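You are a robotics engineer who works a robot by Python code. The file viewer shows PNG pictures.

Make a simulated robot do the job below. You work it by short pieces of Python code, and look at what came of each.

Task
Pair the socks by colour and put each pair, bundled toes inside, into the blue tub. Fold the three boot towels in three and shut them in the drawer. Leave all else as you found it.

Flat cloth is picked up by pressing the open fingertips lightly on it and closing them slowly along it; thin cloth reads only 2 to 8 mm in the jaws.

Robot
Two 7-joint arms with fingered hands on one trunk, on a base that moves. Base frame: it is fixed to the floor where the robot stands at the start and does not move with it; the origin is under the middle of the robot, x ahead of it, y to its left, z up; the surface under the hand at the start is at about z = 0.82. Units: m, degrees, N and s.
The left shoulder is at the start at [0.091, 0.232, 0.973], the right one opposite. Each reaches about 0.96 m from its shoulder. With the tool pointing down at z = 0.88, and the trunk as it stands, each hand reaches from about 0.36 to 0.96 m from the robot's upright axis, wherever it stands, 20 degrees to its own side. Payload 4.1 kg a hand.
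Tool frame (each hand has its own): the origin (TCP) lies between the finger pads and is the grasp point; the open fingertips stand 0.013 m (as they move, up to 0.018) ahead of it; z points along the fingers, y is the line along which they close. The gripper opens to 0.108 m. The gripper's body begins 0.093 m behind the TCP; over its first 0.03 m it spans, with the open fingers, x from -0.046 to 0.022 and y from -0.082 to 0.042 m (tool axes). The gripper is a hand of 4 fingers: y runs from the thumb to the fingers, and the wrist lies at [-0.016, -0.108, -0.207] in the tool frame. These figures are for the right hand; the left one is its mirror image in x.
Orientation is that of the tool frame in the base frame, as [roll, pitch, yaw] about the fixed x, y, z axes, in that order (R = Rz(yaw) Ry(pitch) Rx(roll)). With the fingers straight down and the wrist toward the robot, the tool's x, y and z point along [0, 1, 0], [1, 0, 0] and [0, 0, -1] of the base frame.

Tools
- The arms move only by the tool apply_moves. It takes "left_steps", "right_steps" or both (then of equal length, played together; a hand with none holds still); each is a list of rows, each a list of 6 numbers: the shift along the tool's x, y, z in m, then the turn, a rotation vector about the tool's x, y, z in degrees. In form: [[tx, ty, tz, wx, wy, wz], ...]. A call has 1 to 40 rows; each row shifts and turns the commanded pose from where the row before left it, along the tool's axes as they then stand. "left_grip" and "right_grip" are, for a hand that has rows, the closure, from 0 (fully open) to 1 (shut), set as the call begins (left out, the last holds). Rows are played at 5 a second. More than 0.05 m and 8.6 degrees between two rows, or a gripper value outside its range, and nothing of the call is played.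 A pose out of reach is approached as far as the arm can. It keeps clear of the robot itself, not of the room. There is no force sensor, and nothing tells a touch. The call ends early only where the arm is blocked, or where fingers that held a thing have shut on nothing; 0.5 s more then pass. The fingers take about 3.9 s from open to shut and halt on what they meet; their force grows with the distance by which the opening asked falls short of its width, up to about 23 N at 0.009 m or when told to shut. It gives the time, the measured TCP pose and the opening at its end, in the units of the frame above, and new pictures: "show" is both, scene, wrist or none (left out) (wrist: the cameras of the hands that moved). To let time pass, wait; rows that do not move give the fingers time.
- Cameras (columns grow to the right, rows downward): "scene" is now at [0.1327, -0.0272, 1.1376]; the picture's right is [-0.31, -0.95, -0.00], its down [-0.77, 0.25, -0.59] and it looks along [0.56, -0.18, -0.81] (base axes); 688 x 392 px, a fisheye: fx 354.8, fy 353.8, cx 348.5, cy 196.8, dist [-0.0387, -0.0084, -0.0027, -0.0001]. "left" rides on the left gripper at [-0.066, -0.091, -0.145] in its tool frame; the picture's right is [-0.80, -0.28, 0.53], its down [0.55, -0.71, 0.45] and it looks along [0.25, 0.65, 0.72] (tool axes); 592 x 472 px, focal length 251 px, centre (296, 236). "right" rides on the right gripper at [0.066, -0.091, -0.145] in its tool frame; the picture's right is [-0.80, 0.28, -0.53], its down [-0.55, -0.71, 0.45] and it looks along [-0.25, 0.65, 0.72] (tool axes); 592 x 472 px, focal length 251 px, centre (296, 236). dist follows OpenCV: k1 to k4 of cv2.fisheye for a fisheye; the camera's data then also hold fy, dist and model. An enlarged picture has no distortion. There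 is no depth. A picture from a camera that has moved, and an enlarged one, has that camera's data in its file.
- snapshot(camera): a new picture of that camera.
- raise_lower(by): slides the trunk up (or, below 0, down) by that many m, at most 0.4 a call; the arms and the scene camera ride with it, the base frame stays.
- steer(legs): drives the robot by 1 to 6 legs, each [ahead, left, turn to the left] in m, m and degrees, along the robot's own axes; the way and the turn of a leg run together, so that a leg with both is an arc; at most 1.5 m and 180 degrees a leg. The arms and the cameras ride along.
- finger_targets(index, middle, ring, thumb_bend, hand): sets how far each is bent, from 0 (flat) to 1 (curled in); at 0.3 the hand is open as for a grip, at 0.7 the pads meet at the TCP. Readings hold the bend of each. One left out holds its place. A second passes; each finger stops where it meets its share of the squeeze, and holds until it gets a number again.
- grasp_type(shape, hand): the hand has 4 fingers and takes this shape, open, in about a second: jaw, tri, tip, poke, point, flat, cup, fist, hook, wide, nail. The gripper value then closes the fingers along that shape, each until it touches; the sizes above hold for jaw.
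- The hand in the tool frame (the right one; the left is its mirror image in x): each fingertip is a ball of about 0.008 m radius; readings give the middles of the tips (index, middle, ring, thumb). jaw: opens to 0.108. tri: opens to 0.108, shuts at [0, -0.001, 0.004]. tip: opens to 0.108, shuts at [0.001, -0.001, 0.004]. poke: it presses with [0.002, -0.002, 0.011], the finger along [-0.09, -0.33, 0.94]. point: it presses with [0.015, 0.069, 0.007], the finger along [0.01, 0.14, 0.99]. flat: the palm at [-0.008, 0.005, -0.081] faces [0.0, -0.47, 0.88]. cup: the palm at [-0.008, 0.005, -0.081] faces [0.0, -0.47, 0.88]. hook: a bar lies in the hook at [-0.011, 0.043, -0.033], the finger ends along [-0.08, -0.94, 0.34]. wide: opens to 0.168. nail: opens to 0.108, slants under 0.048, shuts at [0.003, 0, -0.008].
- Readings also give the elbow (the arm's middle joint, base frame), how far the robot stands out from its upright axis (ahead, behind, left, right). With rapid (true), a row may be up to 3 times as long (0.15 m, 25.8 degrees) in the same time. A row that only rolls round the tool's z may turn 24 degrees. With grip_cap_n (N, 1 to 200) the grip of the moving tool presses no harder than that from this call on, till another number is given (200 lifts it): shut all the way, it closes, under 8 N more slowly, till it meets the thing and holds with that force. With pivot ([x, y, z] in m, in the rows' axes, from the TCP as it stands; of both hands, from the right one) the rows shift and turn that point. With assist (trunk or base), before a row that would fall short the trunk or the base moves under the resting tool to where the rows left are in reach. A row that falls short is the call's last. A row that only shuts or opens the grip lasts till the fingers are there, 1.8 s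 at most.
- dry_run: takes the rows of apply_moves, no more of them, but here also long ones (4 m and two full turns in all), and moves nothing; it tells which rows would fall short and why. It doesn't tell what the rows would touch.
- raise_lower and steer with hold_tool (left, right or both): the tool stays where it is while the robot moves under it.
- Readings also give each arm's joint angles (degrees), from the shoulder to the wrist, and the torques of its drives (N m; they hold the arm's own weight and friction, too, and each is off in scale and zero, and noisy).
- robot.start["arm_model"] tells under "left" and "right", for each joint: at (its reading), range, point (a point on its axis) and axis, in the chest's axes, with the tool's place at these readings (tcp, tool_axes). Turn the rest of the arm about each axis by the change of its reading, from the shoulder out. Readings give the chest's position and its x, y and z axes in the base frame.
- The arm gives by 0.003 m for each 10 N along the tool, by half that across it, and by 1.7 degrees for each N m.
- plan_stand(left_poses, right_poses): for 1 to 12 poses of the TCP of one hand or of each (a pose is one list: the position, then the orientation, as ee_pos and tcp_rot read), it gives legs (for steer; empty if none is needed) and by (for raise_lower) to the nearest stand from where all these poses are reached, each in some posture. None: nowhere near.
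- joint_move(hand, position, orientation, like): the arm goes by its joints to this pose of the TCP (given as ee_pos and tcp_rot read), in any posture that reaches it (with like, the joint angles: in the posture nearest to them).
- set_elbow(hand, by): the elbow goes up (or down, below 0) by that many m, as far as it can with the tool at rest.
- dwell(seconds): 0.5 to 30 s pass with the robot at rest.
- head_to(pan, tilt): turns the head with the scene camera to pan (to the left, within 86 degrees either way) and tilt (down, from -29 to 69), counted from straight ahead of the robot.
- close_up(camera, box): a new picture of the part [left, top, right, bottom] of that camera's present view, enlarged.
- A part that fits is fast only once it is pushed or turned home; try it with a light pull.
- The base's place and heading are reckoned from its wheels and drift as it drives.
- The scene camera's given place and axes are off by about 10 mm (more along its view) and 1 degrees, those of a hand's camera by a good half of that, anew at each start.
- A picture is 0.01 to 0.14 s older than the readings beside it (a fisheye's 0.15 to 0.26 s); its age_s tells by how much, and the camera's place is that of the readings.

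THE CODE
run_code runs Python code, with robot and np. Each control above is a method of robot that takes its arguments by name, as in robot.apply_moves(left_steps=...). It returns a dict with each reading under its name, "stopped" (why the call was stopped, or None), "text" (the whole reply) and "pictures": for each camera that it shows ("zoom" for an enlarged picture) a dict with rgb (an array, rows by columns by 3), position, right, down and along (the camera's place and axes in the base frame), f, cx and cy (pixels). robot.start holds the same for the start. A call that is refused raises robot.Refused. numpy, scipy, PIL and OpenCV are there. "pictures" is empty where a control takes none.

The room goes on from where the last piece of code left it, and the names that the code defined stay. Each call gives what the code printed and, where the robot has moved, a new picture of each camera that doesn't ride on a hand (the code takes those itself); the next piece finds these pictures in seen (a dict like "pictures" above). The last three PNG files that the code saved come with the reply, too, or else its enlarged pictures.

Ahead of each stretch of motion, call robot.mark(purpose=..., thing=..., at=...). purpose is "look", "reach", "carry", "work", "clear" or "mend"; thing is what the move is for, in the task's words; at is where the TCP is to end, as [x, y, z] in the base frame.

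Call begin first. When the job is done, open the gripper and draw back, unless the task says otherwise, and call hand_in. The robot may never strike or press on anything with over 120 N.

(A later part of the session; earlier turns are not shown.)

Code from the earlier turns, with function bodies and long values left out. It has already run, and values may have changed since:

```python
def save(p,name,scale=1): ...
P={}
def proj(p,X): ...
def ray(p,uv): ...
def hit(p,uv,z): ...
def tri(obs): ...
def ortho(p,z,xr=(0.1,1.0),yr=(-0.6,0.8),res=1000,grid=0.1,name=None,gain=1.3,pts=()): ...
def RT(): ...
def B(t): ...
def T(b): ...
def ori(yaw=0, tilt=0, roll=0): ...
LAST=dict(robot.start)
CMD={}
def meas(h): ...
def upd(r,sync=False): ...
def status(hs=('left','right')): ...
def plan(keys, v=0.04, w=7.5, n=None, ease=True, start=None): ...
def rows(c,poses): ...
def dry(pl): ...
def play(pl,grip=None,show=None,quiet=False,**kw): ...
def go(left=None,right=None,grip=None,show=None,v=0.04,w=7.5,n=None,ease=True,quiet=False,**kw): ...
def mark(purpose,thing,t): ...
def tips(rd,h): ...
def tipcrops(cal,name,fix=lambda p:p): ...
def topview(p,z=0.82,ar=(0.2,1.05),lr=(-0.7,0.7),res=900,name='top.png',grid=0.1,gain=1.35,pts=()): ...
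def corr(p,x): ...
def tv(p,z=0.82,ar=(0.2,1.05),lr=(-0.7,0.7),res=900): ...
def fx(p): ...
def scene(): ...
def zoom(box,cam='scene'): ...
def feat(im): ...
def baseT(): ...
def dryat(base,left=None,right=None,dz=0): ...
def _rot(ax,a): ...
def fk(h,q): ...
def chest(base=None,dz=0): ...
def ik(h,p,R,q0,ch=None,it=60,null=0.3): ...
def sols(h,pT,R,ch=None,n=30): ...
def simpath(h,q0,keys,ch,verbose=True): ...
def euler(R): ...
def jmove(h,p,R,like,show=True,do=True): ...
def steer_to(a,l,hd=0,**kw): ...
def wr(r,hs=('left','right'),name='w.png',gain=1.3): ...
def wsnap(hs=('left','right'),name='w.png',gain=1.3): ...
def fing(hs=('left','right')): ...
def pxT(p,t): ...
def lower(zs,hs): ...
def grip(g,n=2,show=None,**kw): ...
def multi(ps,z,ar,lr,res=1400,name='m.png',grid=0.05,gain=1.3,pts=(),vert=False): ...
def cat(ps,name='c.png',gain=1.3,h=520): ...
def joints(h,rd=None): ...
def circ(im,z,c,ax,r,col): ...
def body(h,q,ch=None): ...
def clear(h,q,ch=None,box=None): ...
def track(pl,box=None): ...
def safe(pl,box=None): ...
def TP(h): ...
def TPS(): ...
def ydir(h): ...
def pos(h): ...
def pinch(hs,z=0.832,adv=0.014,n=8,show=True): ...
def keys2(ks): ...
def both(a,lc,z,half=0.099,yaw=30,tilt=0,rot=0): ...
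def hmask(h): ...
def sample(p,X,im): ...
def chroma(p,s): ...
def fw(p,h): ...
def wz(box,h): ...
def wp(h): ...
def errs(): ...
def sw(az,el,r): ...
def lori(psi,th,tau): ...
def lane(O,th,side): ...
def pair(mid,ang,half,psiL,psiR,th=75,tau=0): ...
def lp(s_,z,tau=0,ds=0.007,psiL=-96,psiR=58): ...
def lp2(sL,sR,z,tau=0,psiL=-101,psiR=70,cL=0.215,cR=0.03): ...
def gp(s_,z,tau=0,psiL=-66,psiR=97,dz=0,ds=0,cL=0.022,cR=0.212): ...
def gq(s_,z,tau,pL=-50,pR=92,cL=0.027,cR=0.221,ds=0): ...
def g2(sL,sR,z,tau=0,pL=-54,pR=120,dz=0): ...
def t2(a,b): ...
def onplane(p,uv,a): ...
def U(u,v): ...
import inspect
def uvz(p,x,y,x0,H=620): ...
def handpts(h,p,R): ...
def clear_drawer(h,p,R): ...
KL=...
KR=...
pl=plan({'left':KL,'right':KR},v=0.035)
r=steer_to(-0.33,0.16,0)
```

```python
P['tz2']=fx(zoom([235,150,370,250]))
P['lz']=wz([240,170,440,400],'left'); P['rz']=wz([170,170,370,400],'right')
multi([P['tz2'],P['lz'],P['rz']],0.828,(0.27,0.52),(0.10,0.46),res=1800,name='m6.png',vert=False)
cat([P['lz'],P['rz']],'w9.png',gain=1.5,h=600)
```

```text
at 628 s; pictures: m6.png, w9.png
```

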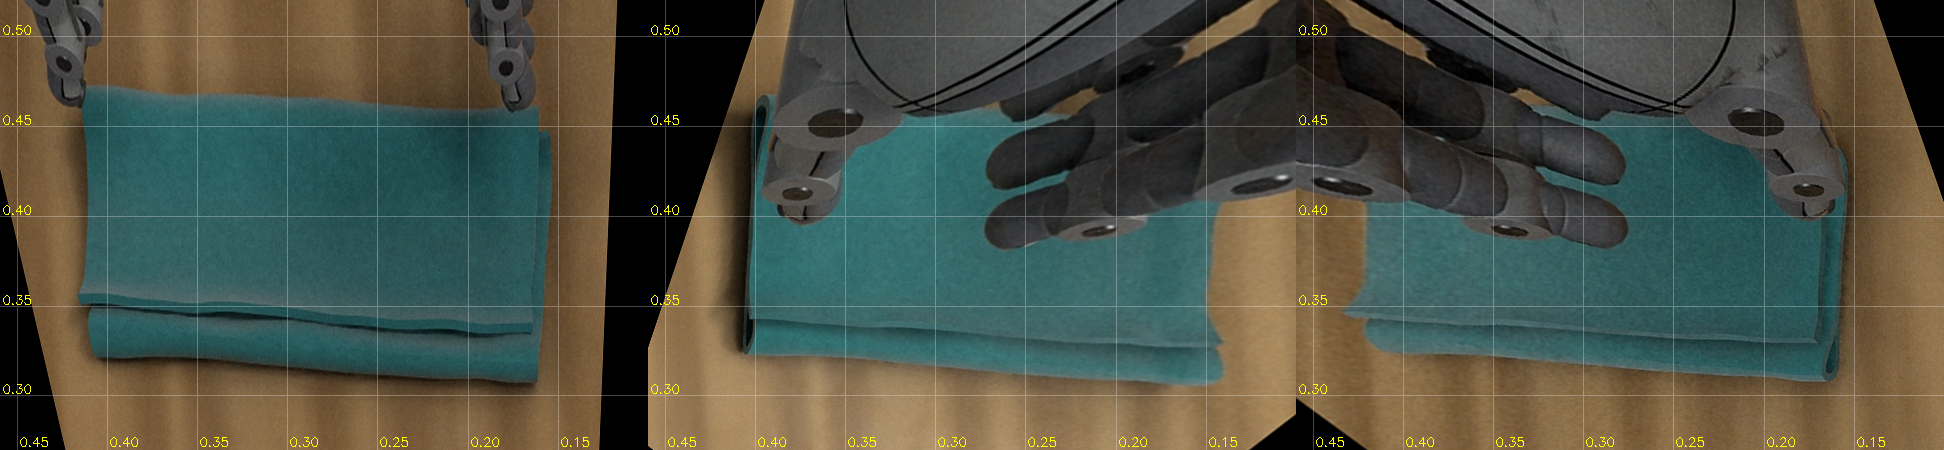

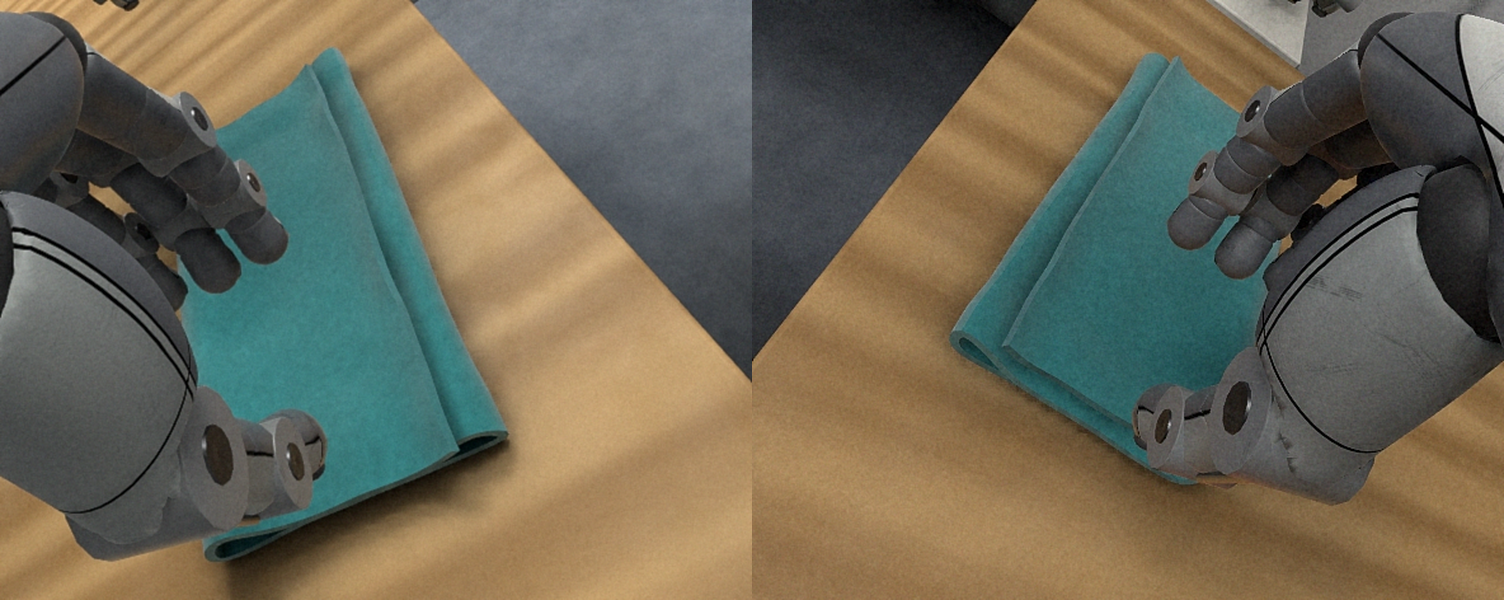

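```python
import dis
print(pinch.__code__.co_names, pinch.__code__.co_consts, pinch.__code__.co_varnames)
mark('reach','teal towel',[0.394,0.383,0.834])
pl=plan({'left':[([0.388,0.386,0.885],ori(-91,7)),([0.394,0.383,0.852],ori(-91,7))],'right':[([0.379,0.175,0.885],ori(88,7)),([0.383,0.179,0.852],ori(88,7))]},v=0.03)
if safe(pl):
    r=play(pl,grip={'left':0.52,'right':0.52})
    fing(['left','right'])
    cat([wz([220,220,460,440],'left'),wz([130,220,370,440],'right')],'w10.png',gain=1.5)
    cat([fx(zoom([235,150,370,250]))],'z7.png',h=600)
```

```text
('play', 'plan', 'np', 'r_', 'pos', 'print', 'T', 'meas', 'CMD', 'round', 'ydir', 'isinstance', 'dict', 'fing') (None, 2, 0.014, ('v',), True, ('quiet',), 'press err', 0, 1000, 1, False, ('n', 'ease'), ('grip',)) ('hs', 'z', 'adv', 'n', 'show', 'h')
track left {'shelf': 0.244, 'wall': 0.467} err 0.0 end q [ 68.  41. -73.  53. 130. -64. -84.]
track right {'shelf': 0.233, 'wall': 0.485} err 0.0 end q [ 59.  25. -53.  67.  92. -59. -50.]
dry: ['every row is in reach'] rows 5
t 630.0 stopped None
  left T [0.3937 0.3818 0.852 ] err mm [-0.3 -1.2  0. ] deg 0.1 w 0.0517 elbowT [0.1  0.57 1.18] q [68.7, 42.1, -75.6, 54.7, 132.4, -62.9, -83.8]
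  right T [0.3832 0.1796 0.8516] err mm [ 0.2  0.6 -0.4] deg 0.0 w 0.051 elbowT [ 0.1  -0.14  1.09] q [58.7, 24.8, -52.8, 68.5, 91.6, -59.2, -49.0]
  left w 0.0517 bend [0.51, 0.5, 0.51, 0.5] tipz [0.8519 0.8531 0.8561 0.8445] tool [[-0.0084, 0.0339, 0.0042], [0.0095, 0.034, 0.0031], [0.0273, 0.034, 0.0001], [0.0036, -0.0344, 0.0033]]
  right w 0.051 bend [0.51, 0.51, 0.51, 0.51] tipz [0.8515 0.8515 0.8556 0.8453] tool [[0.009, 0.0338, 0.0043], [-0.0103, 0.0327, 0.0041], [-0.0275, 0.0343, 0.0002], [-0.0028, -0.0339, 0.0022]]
at 630 s; pictures: scene, w10.png, z7.png
```

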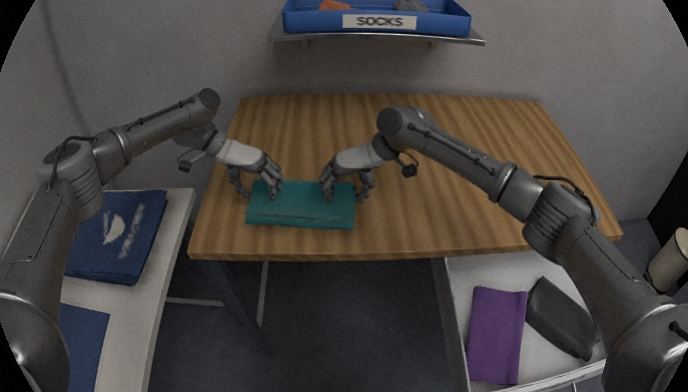

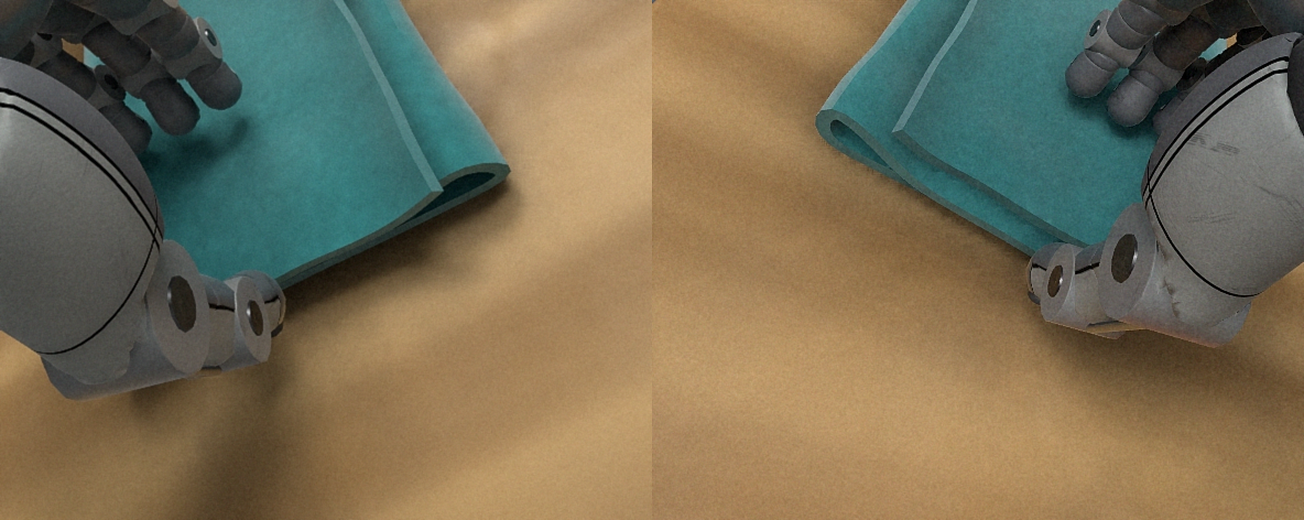

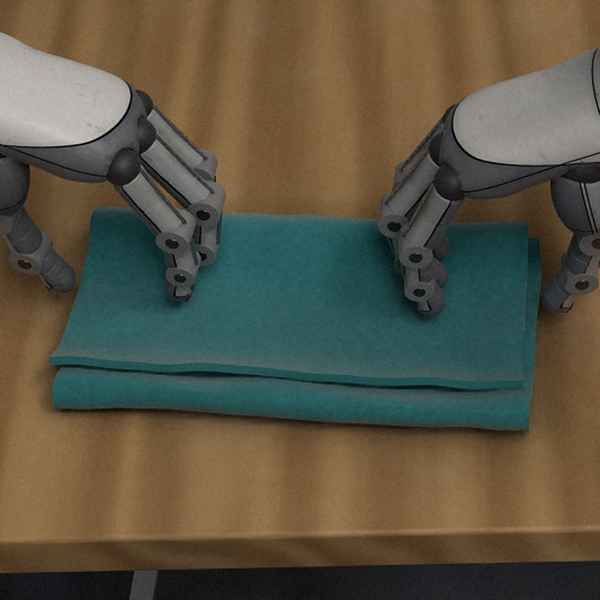

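```python
pinch(['left','right'],z=0.834,adv=0.016)
cat([wz([220,220,460,440],'left'),wz([130,220,370,440],'right')],'w11.png',gain=1.5)
cat([fx(zoom([235,150,370,250]))],'z8.png',h=600)
```

```text
left press err [-0.1 -0.7  3. ]
right press err [0.2 0.4 3.1]
t 633.0 stopped None
  left T [0.3939 0.3633 0.8386] err mm [ 0.1 -3.7  4.6] deg 0.5 w 0.0126 elbowT [0.1  0.56 1.17] q [67.7, 39.3, -74.4, 52.8, 131.1, -62.2, -83.9]
  right T [0.384  0.1965 0.8387] err mm [0.4 1.5 4.7] deg 0.6 w 0.0126 elbowT [ 0.1  -0.12  1.08] q [58.8, 21.6, -52.7, 64.5, 91.1, -58.3, -51.0]
  left w 0.0126 bend [0.65, 0.65, 0.68, 0.64] tipz [0.8361 0.8351 0.8394 0.8313] tool [[-0.009, 0.0141, 0.0043], [0.0087, 0.0136, 0.0053], [0.0285, 0.0097, 0.0006], [0.0015, -0.0195, 0.0048]]
  right w 0.0126 bend [0.63, 0.64, 0.67, 0.66] tipz [0.837  0.8363 0.8396 0.8338] tool [[0.0083, 0.0175, 0.004], [-0.0095, 0.0161, 0.0046], [-0.0273, 0.0126, 0.0009], [0.0007, -0.0157, 0.0029]]
at 634 s; pictures: scene, w11.png, z8.png
```

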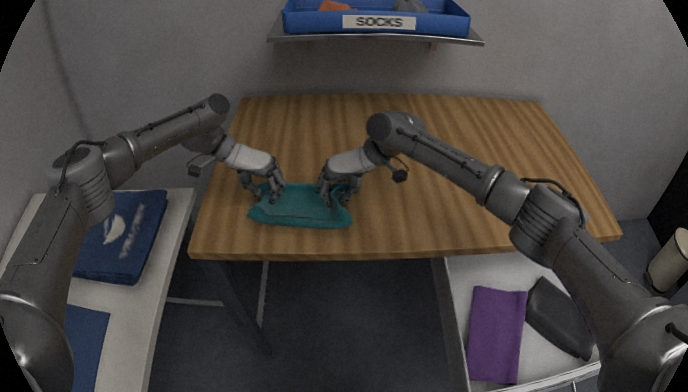

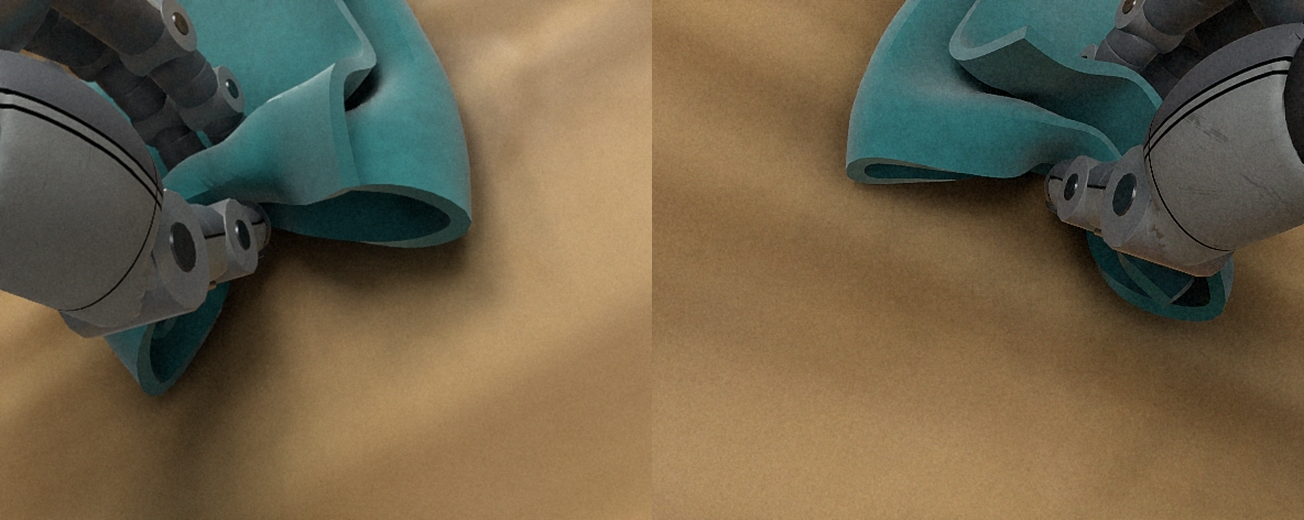

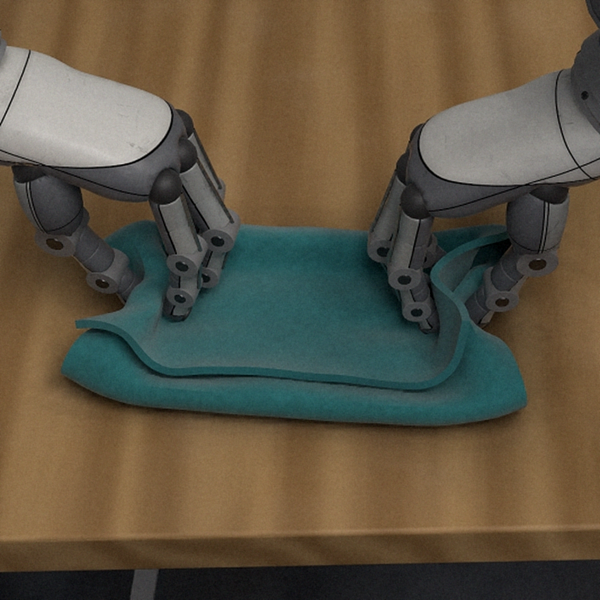

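```python
mark('carry','teal towel',[0.15,-0.19,0.72])
pl=plan({'left':[([0.390,0.3665,0.872],ori(-91,7))],'right':[([0.379,0.1955,0.872],ori(88,7))]},v=0.014)
r=play(pl)
cat([wz([220,220,460,440],'left'),wz([130,220,370,440],'right')],'w12.png',gain=1.5)
cat([fx(zoom([235,150,370,250]))],'z9.png',h=600)
```

```text
t 635.2 stopped None
  left T [0.3899 0.3636 0.8725] err mm [-0.1 -2.9  0.5] deg 0.2 w 0.0037 elbowT [0.09 0.58 1.19] q [70.4, 44.0, -76.6, 60.7, 132.2, -60.3, -79.5]
  right T [0.3796 0.1962 0.8721] err mm [0.6 0.7 0.1] deg 0.1 w 0.0095 elbowT [ 0.11 -0.14  1.1 ] q [60.2, 24.9, -53.5, 71.1, 91.0, -59.0, -45.2]
at 636 s; pictures: scene, w12.png, z9.png
```

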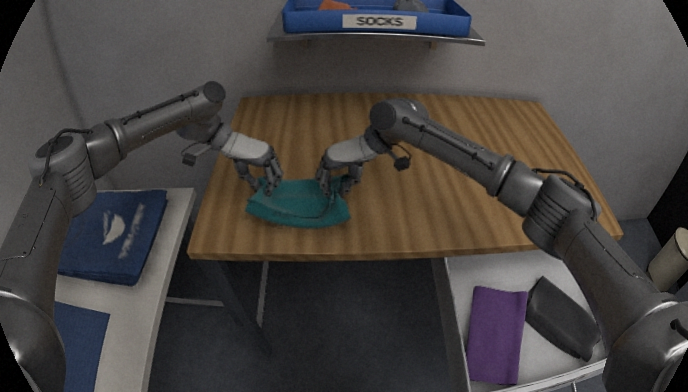

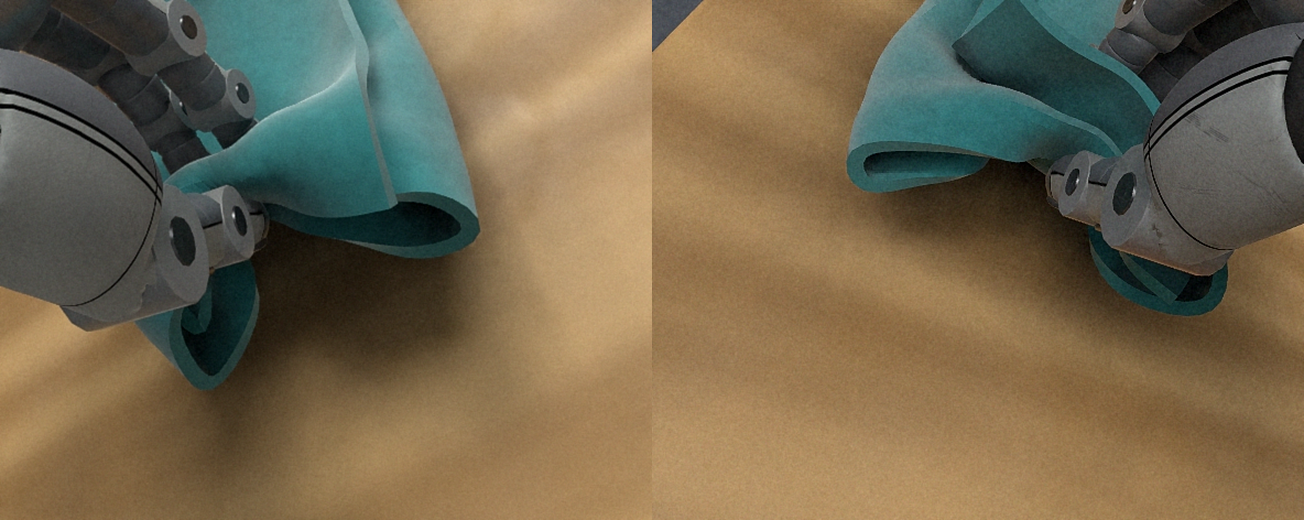

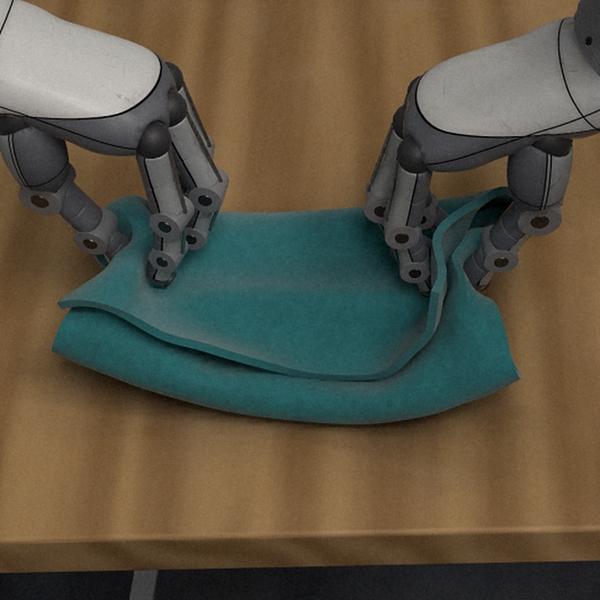

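```python
pl=plan({'left':[([0.360,0.340,0.91],ori(-90,7))],'right':[([0.356,0.169,0.91],ori(89,7))]},v=0.02)
if safe(pl):
    r=play(pl)
    if not r['stopped'] and r['left_width']>=0 :
        r=steer_to(-0.46,-0.27,0.9)
        status()
        P['z7']=fx(zoom([235,130,475,360]))
        cat([P['z7']],'z10.png',h=700)
        cat([wp('left'),wp('right')],'w13.png')
        multi([P['z6'],P['z7']],0.69,(-0.08,0.38),(-0.54,-0.02),res=1300,name='m7.png')
```

```text
track left {'shelf': 0.252, 'wall': 0.477} err 0.0 end q [ 72.  50. -78.  76. 130. -54. -69.]
track right {'shelf': 0.238, 'wall': 0.493} err 0.0 end q [ 59.  32. -52.  82.  92. -61. -40.]
dry: ['every row is in reach'] rows 4
t 636.9 stopped None
  left T [0.3597 0.3378 0.9109] err mm [-0.3 -2.2  0.9] deg 0.3 w 0.0031 elbowT [0.08 0.61 1.23] q [74.1, 50.7, -80.9, 77.3, 132.1, -51.9, -69.5]
  right T [0.3557 0.17   0.9105] err mm [-0.3  1.   0.5] deg 0.3 w 0.0095 elbowT [ 0.1  -0.19  1.11] q [58.9, 31.8, -52.1, 83.1, 91.0, -61.0, -39.3]
base (array([-0.4582, -0.2693,  0.    ]), np.float64(1.4000000000000021)) None
t 640.3 stopped None
  left T [ 0.2287 -0.0919  0.9107] err mm [0. 0. 0.] deg 0.0 w 0.0031 elbowT [-0.05  0.18  1.23] q [74.0, 50.7, -80.8, 77.2, 132.2, -52.0, -69.5]
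  right T [ 0.2264 -0.2597  0.9105] err mm [0. 0. 0.] deg 0.0 w 0.0095 elbowT [-0.03 -0.62  1.11] q [58.9, 31.8, -52.1, 83.0, 91.0, -61.1, -39.4]
at 640 s; pictures: scene, z10.png, w13.png, m7.png
```

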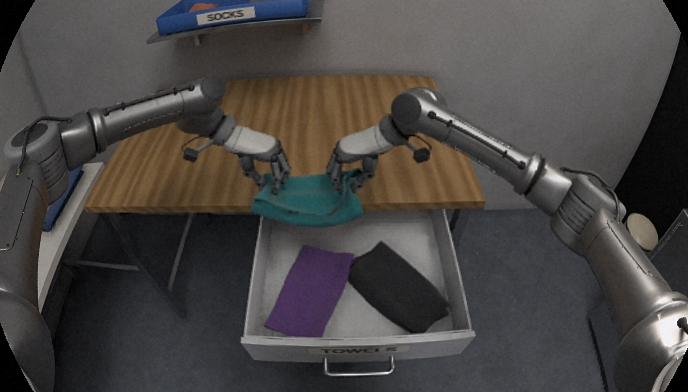

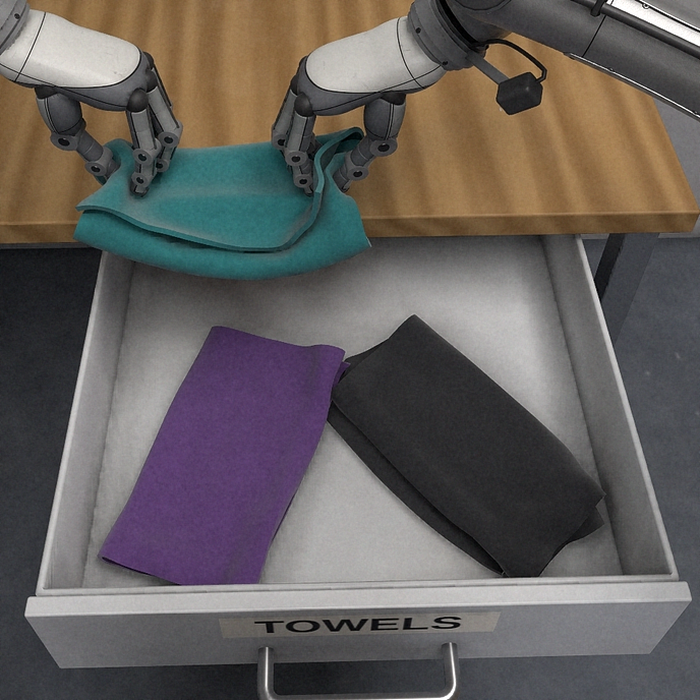

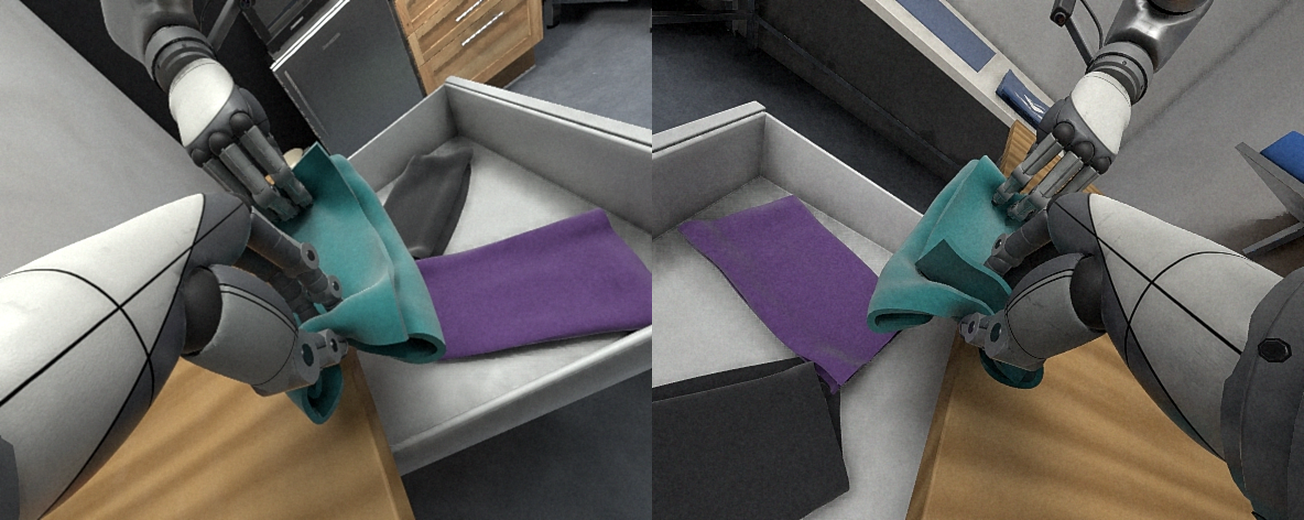

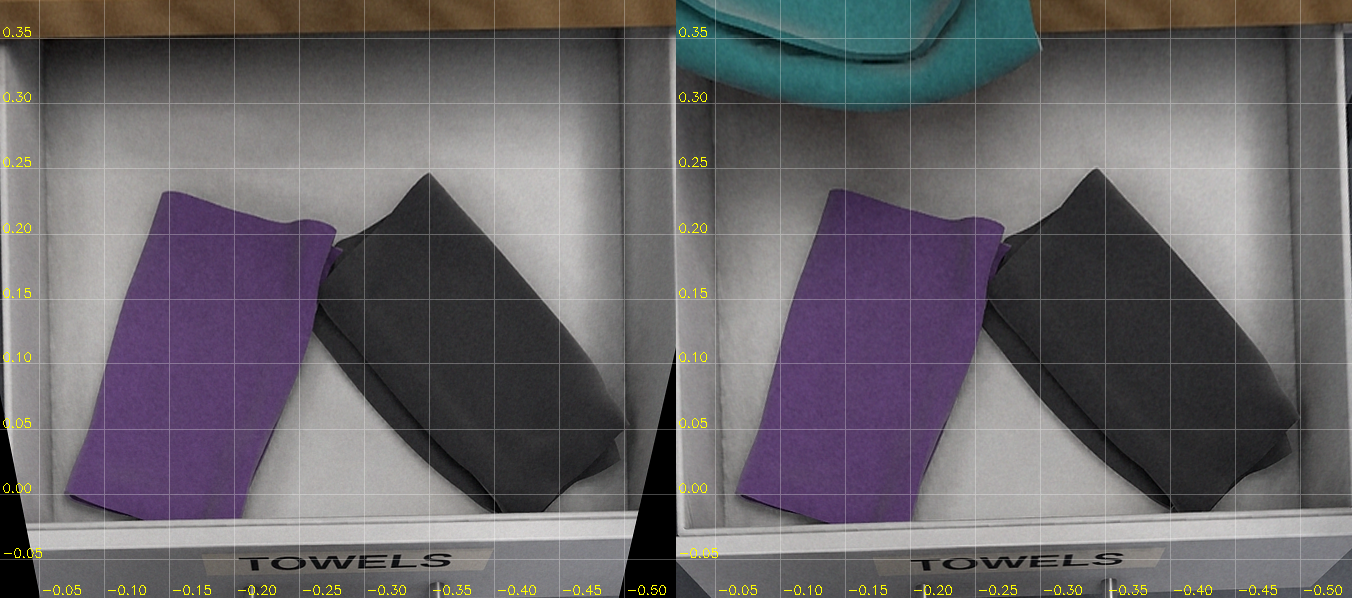

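```python
KL=[([0.175,-0.135,0.885],ori(-90,7)),([0.151,-0.172,0.81],ori(-90,7)),([0.150,-0.176,0.722],ori(-90,7))]
KR=[([0.173,-0.305,0.885],ori(90,7)),([0.150,-0.343,0.81],ori(90,7)),([0.150,-0.347,0.722],ori(90,7))]
for k in KL: print(clear_drawer('left',*k))
for k in KR: print(clear_drawer('right',*k))
pl=plan({'left':KL,'right':KR},v=0.025)
if safe(pl):
    r=play(pl)
    cat([fx(zoom([255,195,455,335]))],'z11.png',h=700)
    cat([wp('left'),wp('right')],'w14.png')
```

```text
{'front': 0.236, 'L': 0.128, 'R': 0.349, 'table': 0.1}
{'front': 0.172, 'L': 0.085, 'R': 0.293, 'table': 0.07}
{'front': 0.121, 'L': 0.034, 'R': 0.28, 'table': 0.064}
{'front': 0.234, 'L': 0.239, 'R': 0.198, 'table': 0.101}
{'front': 0.172, 'L': 0.246, 'R': 0.125, 'table': 0.071}
{'front': 0.121, 'L': 0.24, 'R': 0.059, 'table': 0.064}
track left {'shelf': 0.391, 'wall': 0.648} err 0.0 end q [ 60.  38. -85.  78. 118. -35. -67.]
track right {'shelf': 0.418, 'wall': 0.651} err 0.0 end q [ 40.  35. -55.  82.  89. -52. -57.]
dry: ['every row is in reach'] rows 12
t 643.2 stopped None
  left T [ 0.1493 -0.1779  0.7221] err mm [-0.7 -1.9  0.1] deg 0.4 w 0.0027 elbowT [-0.05  0.13  1.12] q [61.1, 38.3, -87.5, 78.5, 121.6, -32.9, -68.7]
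  right T [ 0.1494 -0.3466  0.7233] err mm [-0.6  0.4  1.3] deg 0.4 w 0.0095 elbowT [-0.11 -0.67  1.01] q [39.8, 35.0, -54.2, 83.4, 88.1, -52.2, -55.6]
at 643 s; pictures: scene, z11.png, w14.png
```

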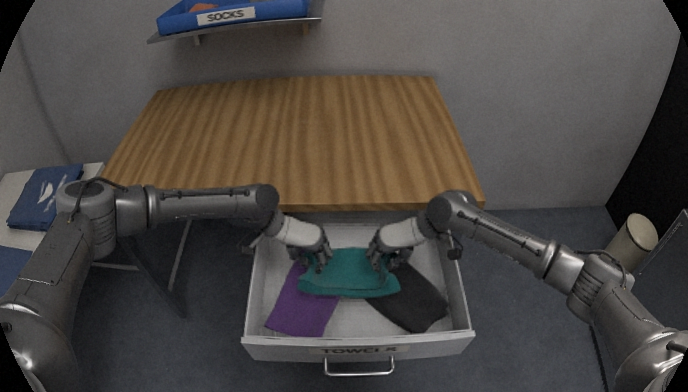

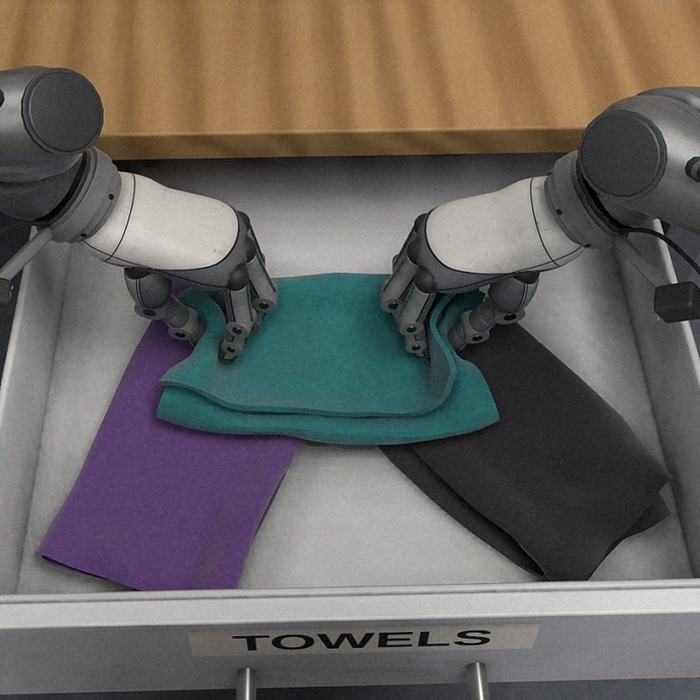

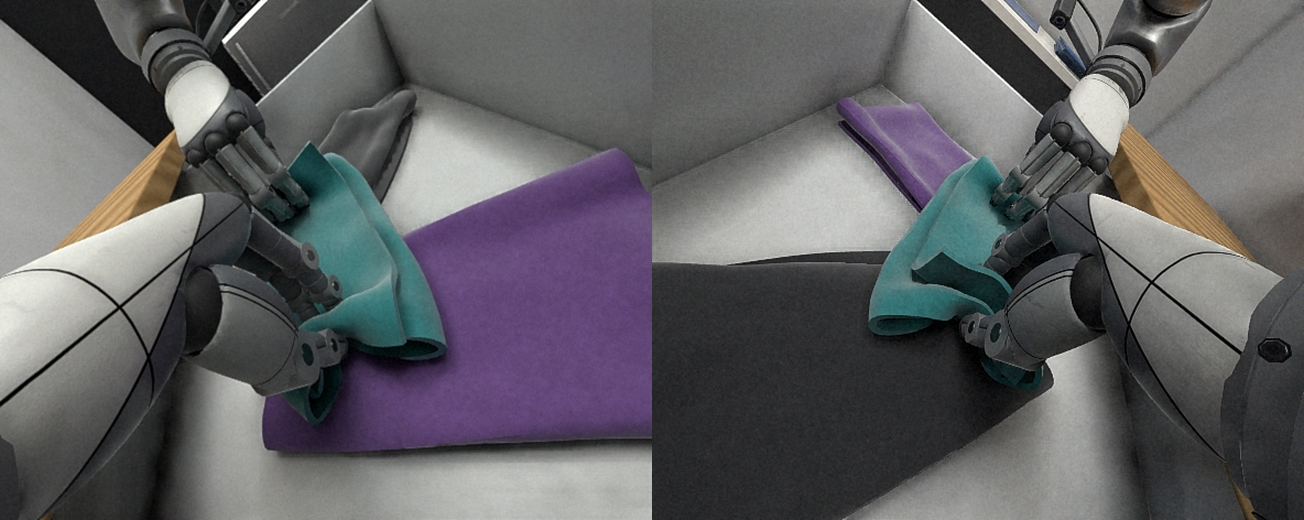

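```python
KL=[([0.150,-0.164,0.721],ori(-90,2)),([0.150,-0.150,0.723],ori(-90,-3))]
KR=[([0.150,-0.360,0.721],ori(90,2)),([0.150,-0.375,0.723],ori(90,-3))]
for k in KL: print(clear_drawer('left',*k))
for k in KR: print(clear_drawer('right',*k))
pl=plan({'left':KL,'right':KR},n=6)
if safe(pl):
    mark('clear','teal towel',[0.13,-0.14,0.86])
    r=play(pl,grip={'left':0.6,'right':0.6})
    cat([fx(zoom([275,215,425,315]))],'z12.png',h=700)
    cat([wz([220,220,460,440],'left'),wz([130,220,370,440],'right')],'w15.png',gain=1.5)
```

```text
{'front': 0.125, 'L': 0.035, 'R': 0.286, 'table': 0.064}
{'front': 0.129, 'L': 0.038, 'R': 0.295, 'table': 0.064}
{'front': 0.125, 'L': 0.247, 'R': 0.066, 'table': 0.064}
{'front': 0.129, 'L': 0.257, 'R': 0.066, 'table': 0.064}
track left {'shelf': 0.482, 'wall': 0.714} err 0.0 end q [ 67.  38. -97.  82. 112. -31. -55.]
track right {'shelf': 0.548, 'wall': 0.714} err 0.0 end q [ 43.  36. -59.  85.  80. -56. -47.]
dry: ['every row is in reach'] rows 6
t 645.0 stopped None
  left T [ 0.1501 -0.1503  0.7225] err mm [ 0.1 -0.3 -0.5] deg 0.2 w 0.0449 elbowT [-0.03  0.12  1.16] q [69.8, 38.4, -101.0, 82.5, 115.5, -28.1, -55.9]
  right T [ 0.1501 -0.3757  0.723 ] err mm [ 0.1 -0.7  0. ] deg 0.2 w 0.0442 elbowT [-0.1  -0.68  1.03] q [42.9, 37.3, -59.7, 86.2, 80.5, -54.8, -46.5]
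at 645 s; pictures: scene, z12.png, w15.png
```

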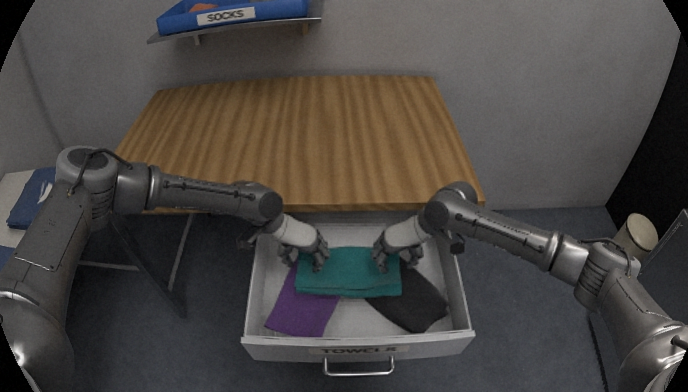

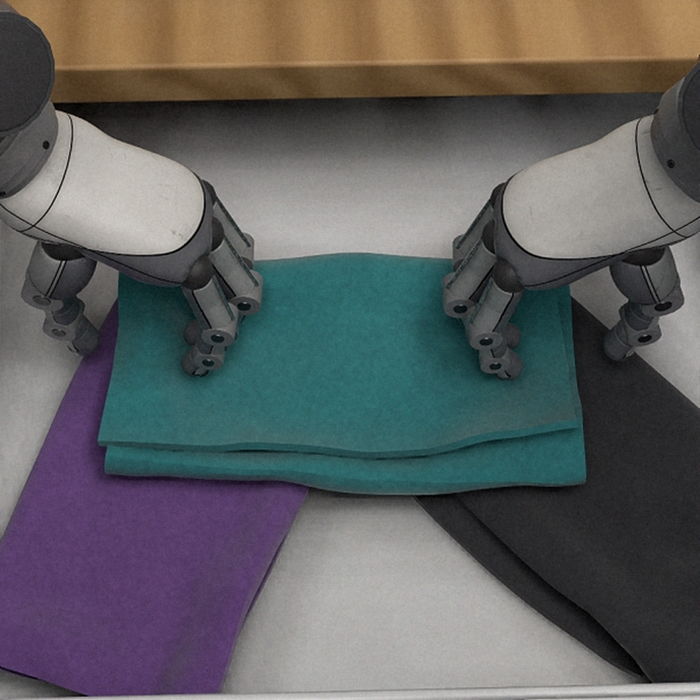

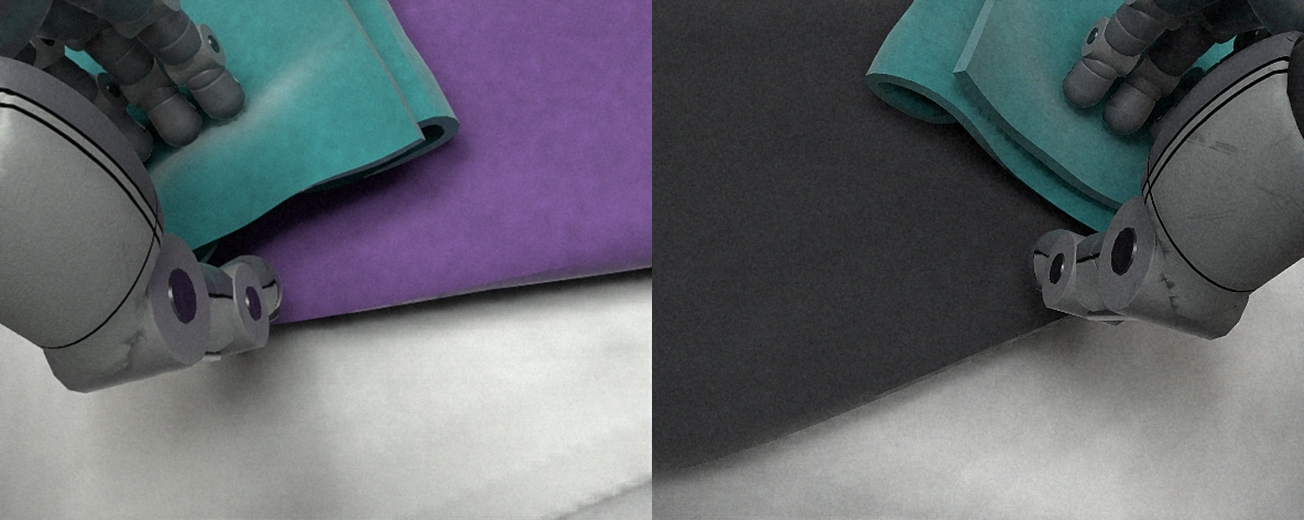

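```python
KL=[([0.150,-0.148,0.76],ori(-90,-2)),([0.135,-0.125,0.83],ori(-85,3))]
KR=[([0.150,-0.377,0.76],ori(90,-2)),([0.120,-0.385,0.83],ori(78,3))]
pl=plan({'left':KL,'right':KR},v=0.03)
if safe(pl):
    r=play(pl)
    P['z13']=fx(zoom([245,205,475,360]))
    cat([P['z13']],'z13.png',h=750)
    P['l8']=wp('left');P['r8']=wp('right')
    cat([P['l8'],P['r8']],'w16.png')
    cat([wz([260,120,500,420],'left'),wz([100,120,340,420],'right')],'w17.png',gain=1.5,h=650)
```

```text
track left {'shelf': 0.472, 'wall': 0.714} err 0.0 end q [ 75.  53. -99. 100. 116. -26. -49.]
track right {'shelf': 0.54, 'wall': 0.713} err 0.0 end q [ 39.  49. -53. 109.  74. -52. -23.]
dry: ['every row is in reach'] rows 5
t 646.5 stopped None
  left T [ 0.1344 -0.1253  0.8297] err mm [-0.6 -0.3 -0.3] deg 0.1 w 0.0452 elbowT [-0.06  0.19  1.24] q [76.6, 52.9, -100.6, 100.3, 117.9, -24.3, -49.5]
  right T [ 0.1202 -0.3852  0.8306] err mm [ 0.2 -0.2  0.6] deg 0.2 w 0.0439 elbowT [-0.14 -0.75  1.06] q [38.5, 49.0, -52.8, 109.5, 73.7, -52.8, -22.6]
at 646 s; pictures: scene, z13.png, w16.png, w17.png
```

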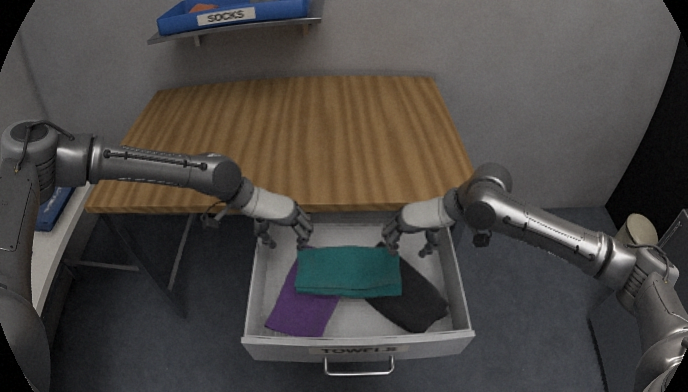

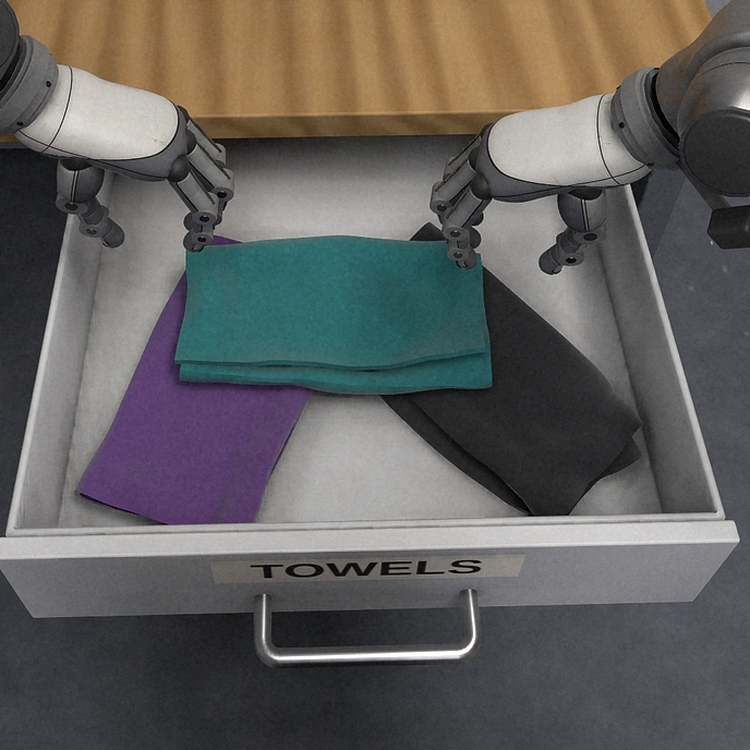

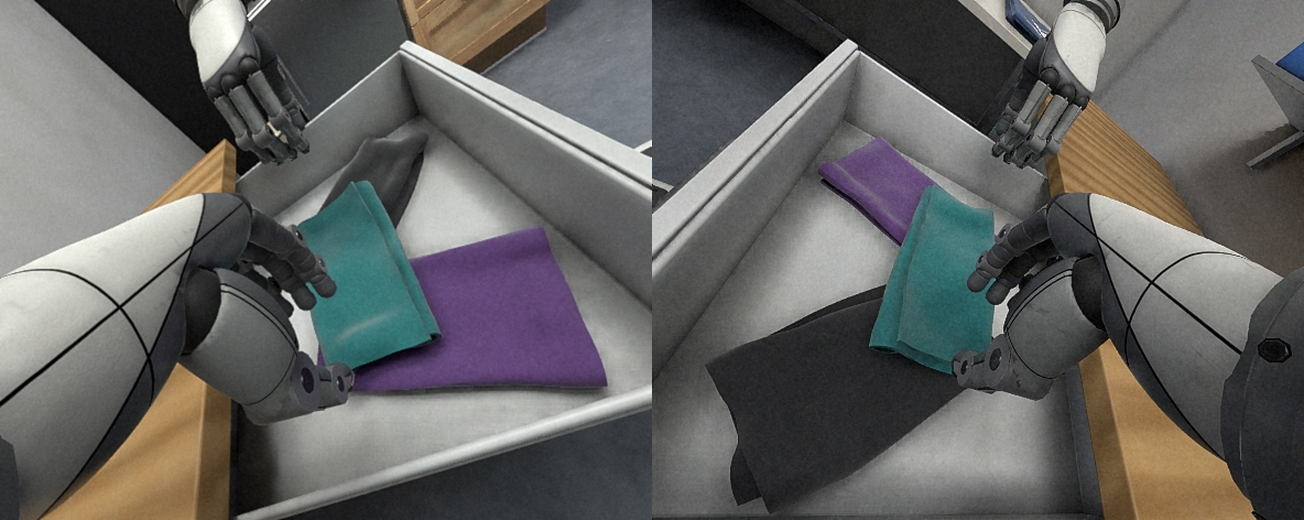

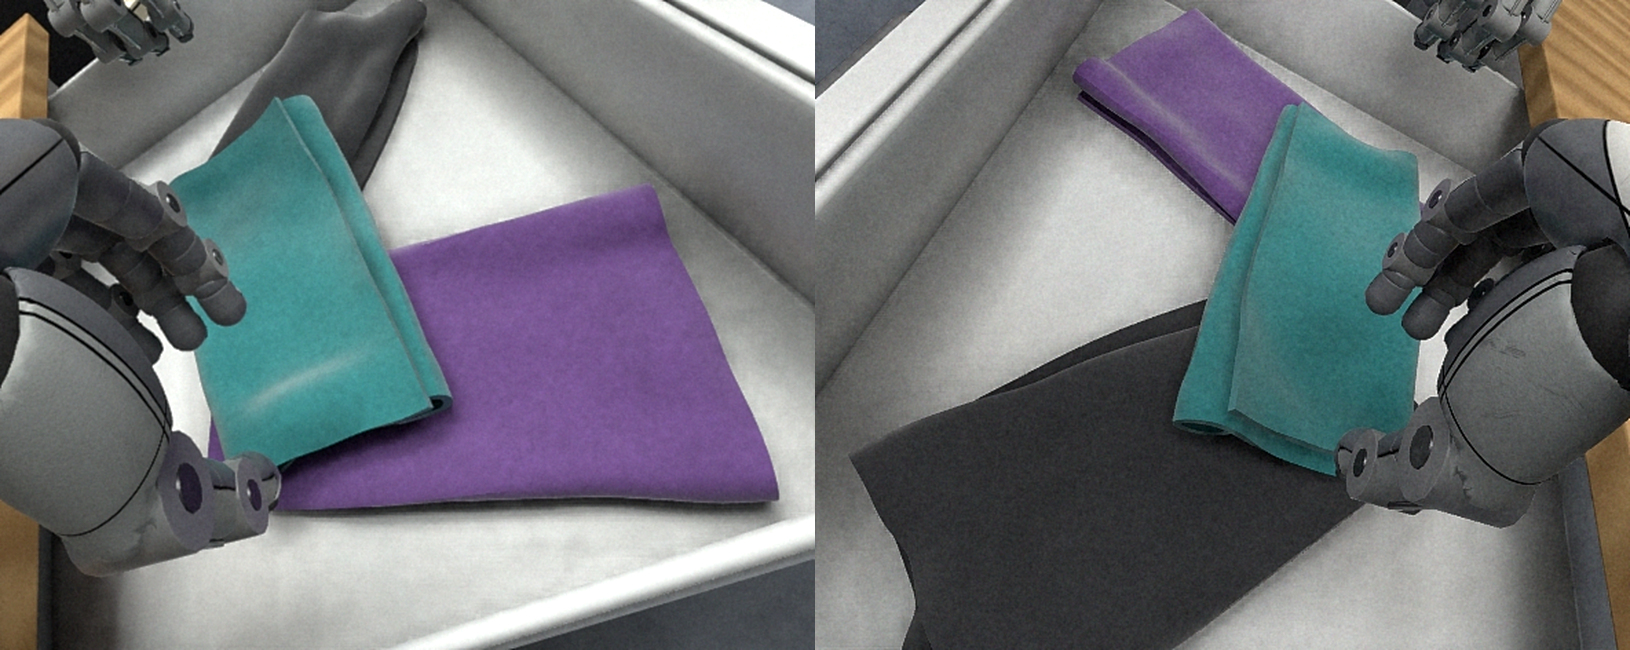

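```python
cat([wz([310,265,410,345],'left'),wz([190,270,290,350],'right')],'w18.png',gain=1.9,h=650)
P['z14']=fx(zoom([285,235,415,305]))
multi([P['z14']],0.705,(0.04,0.26),(-0.42,-0.10),res=3000,name='m8.png')
print(r.get('stands out'))
```

```text
[0.66, 0.29, 0.53, 0.56]
at 646 s; pictures: w18.png, m8.png
```

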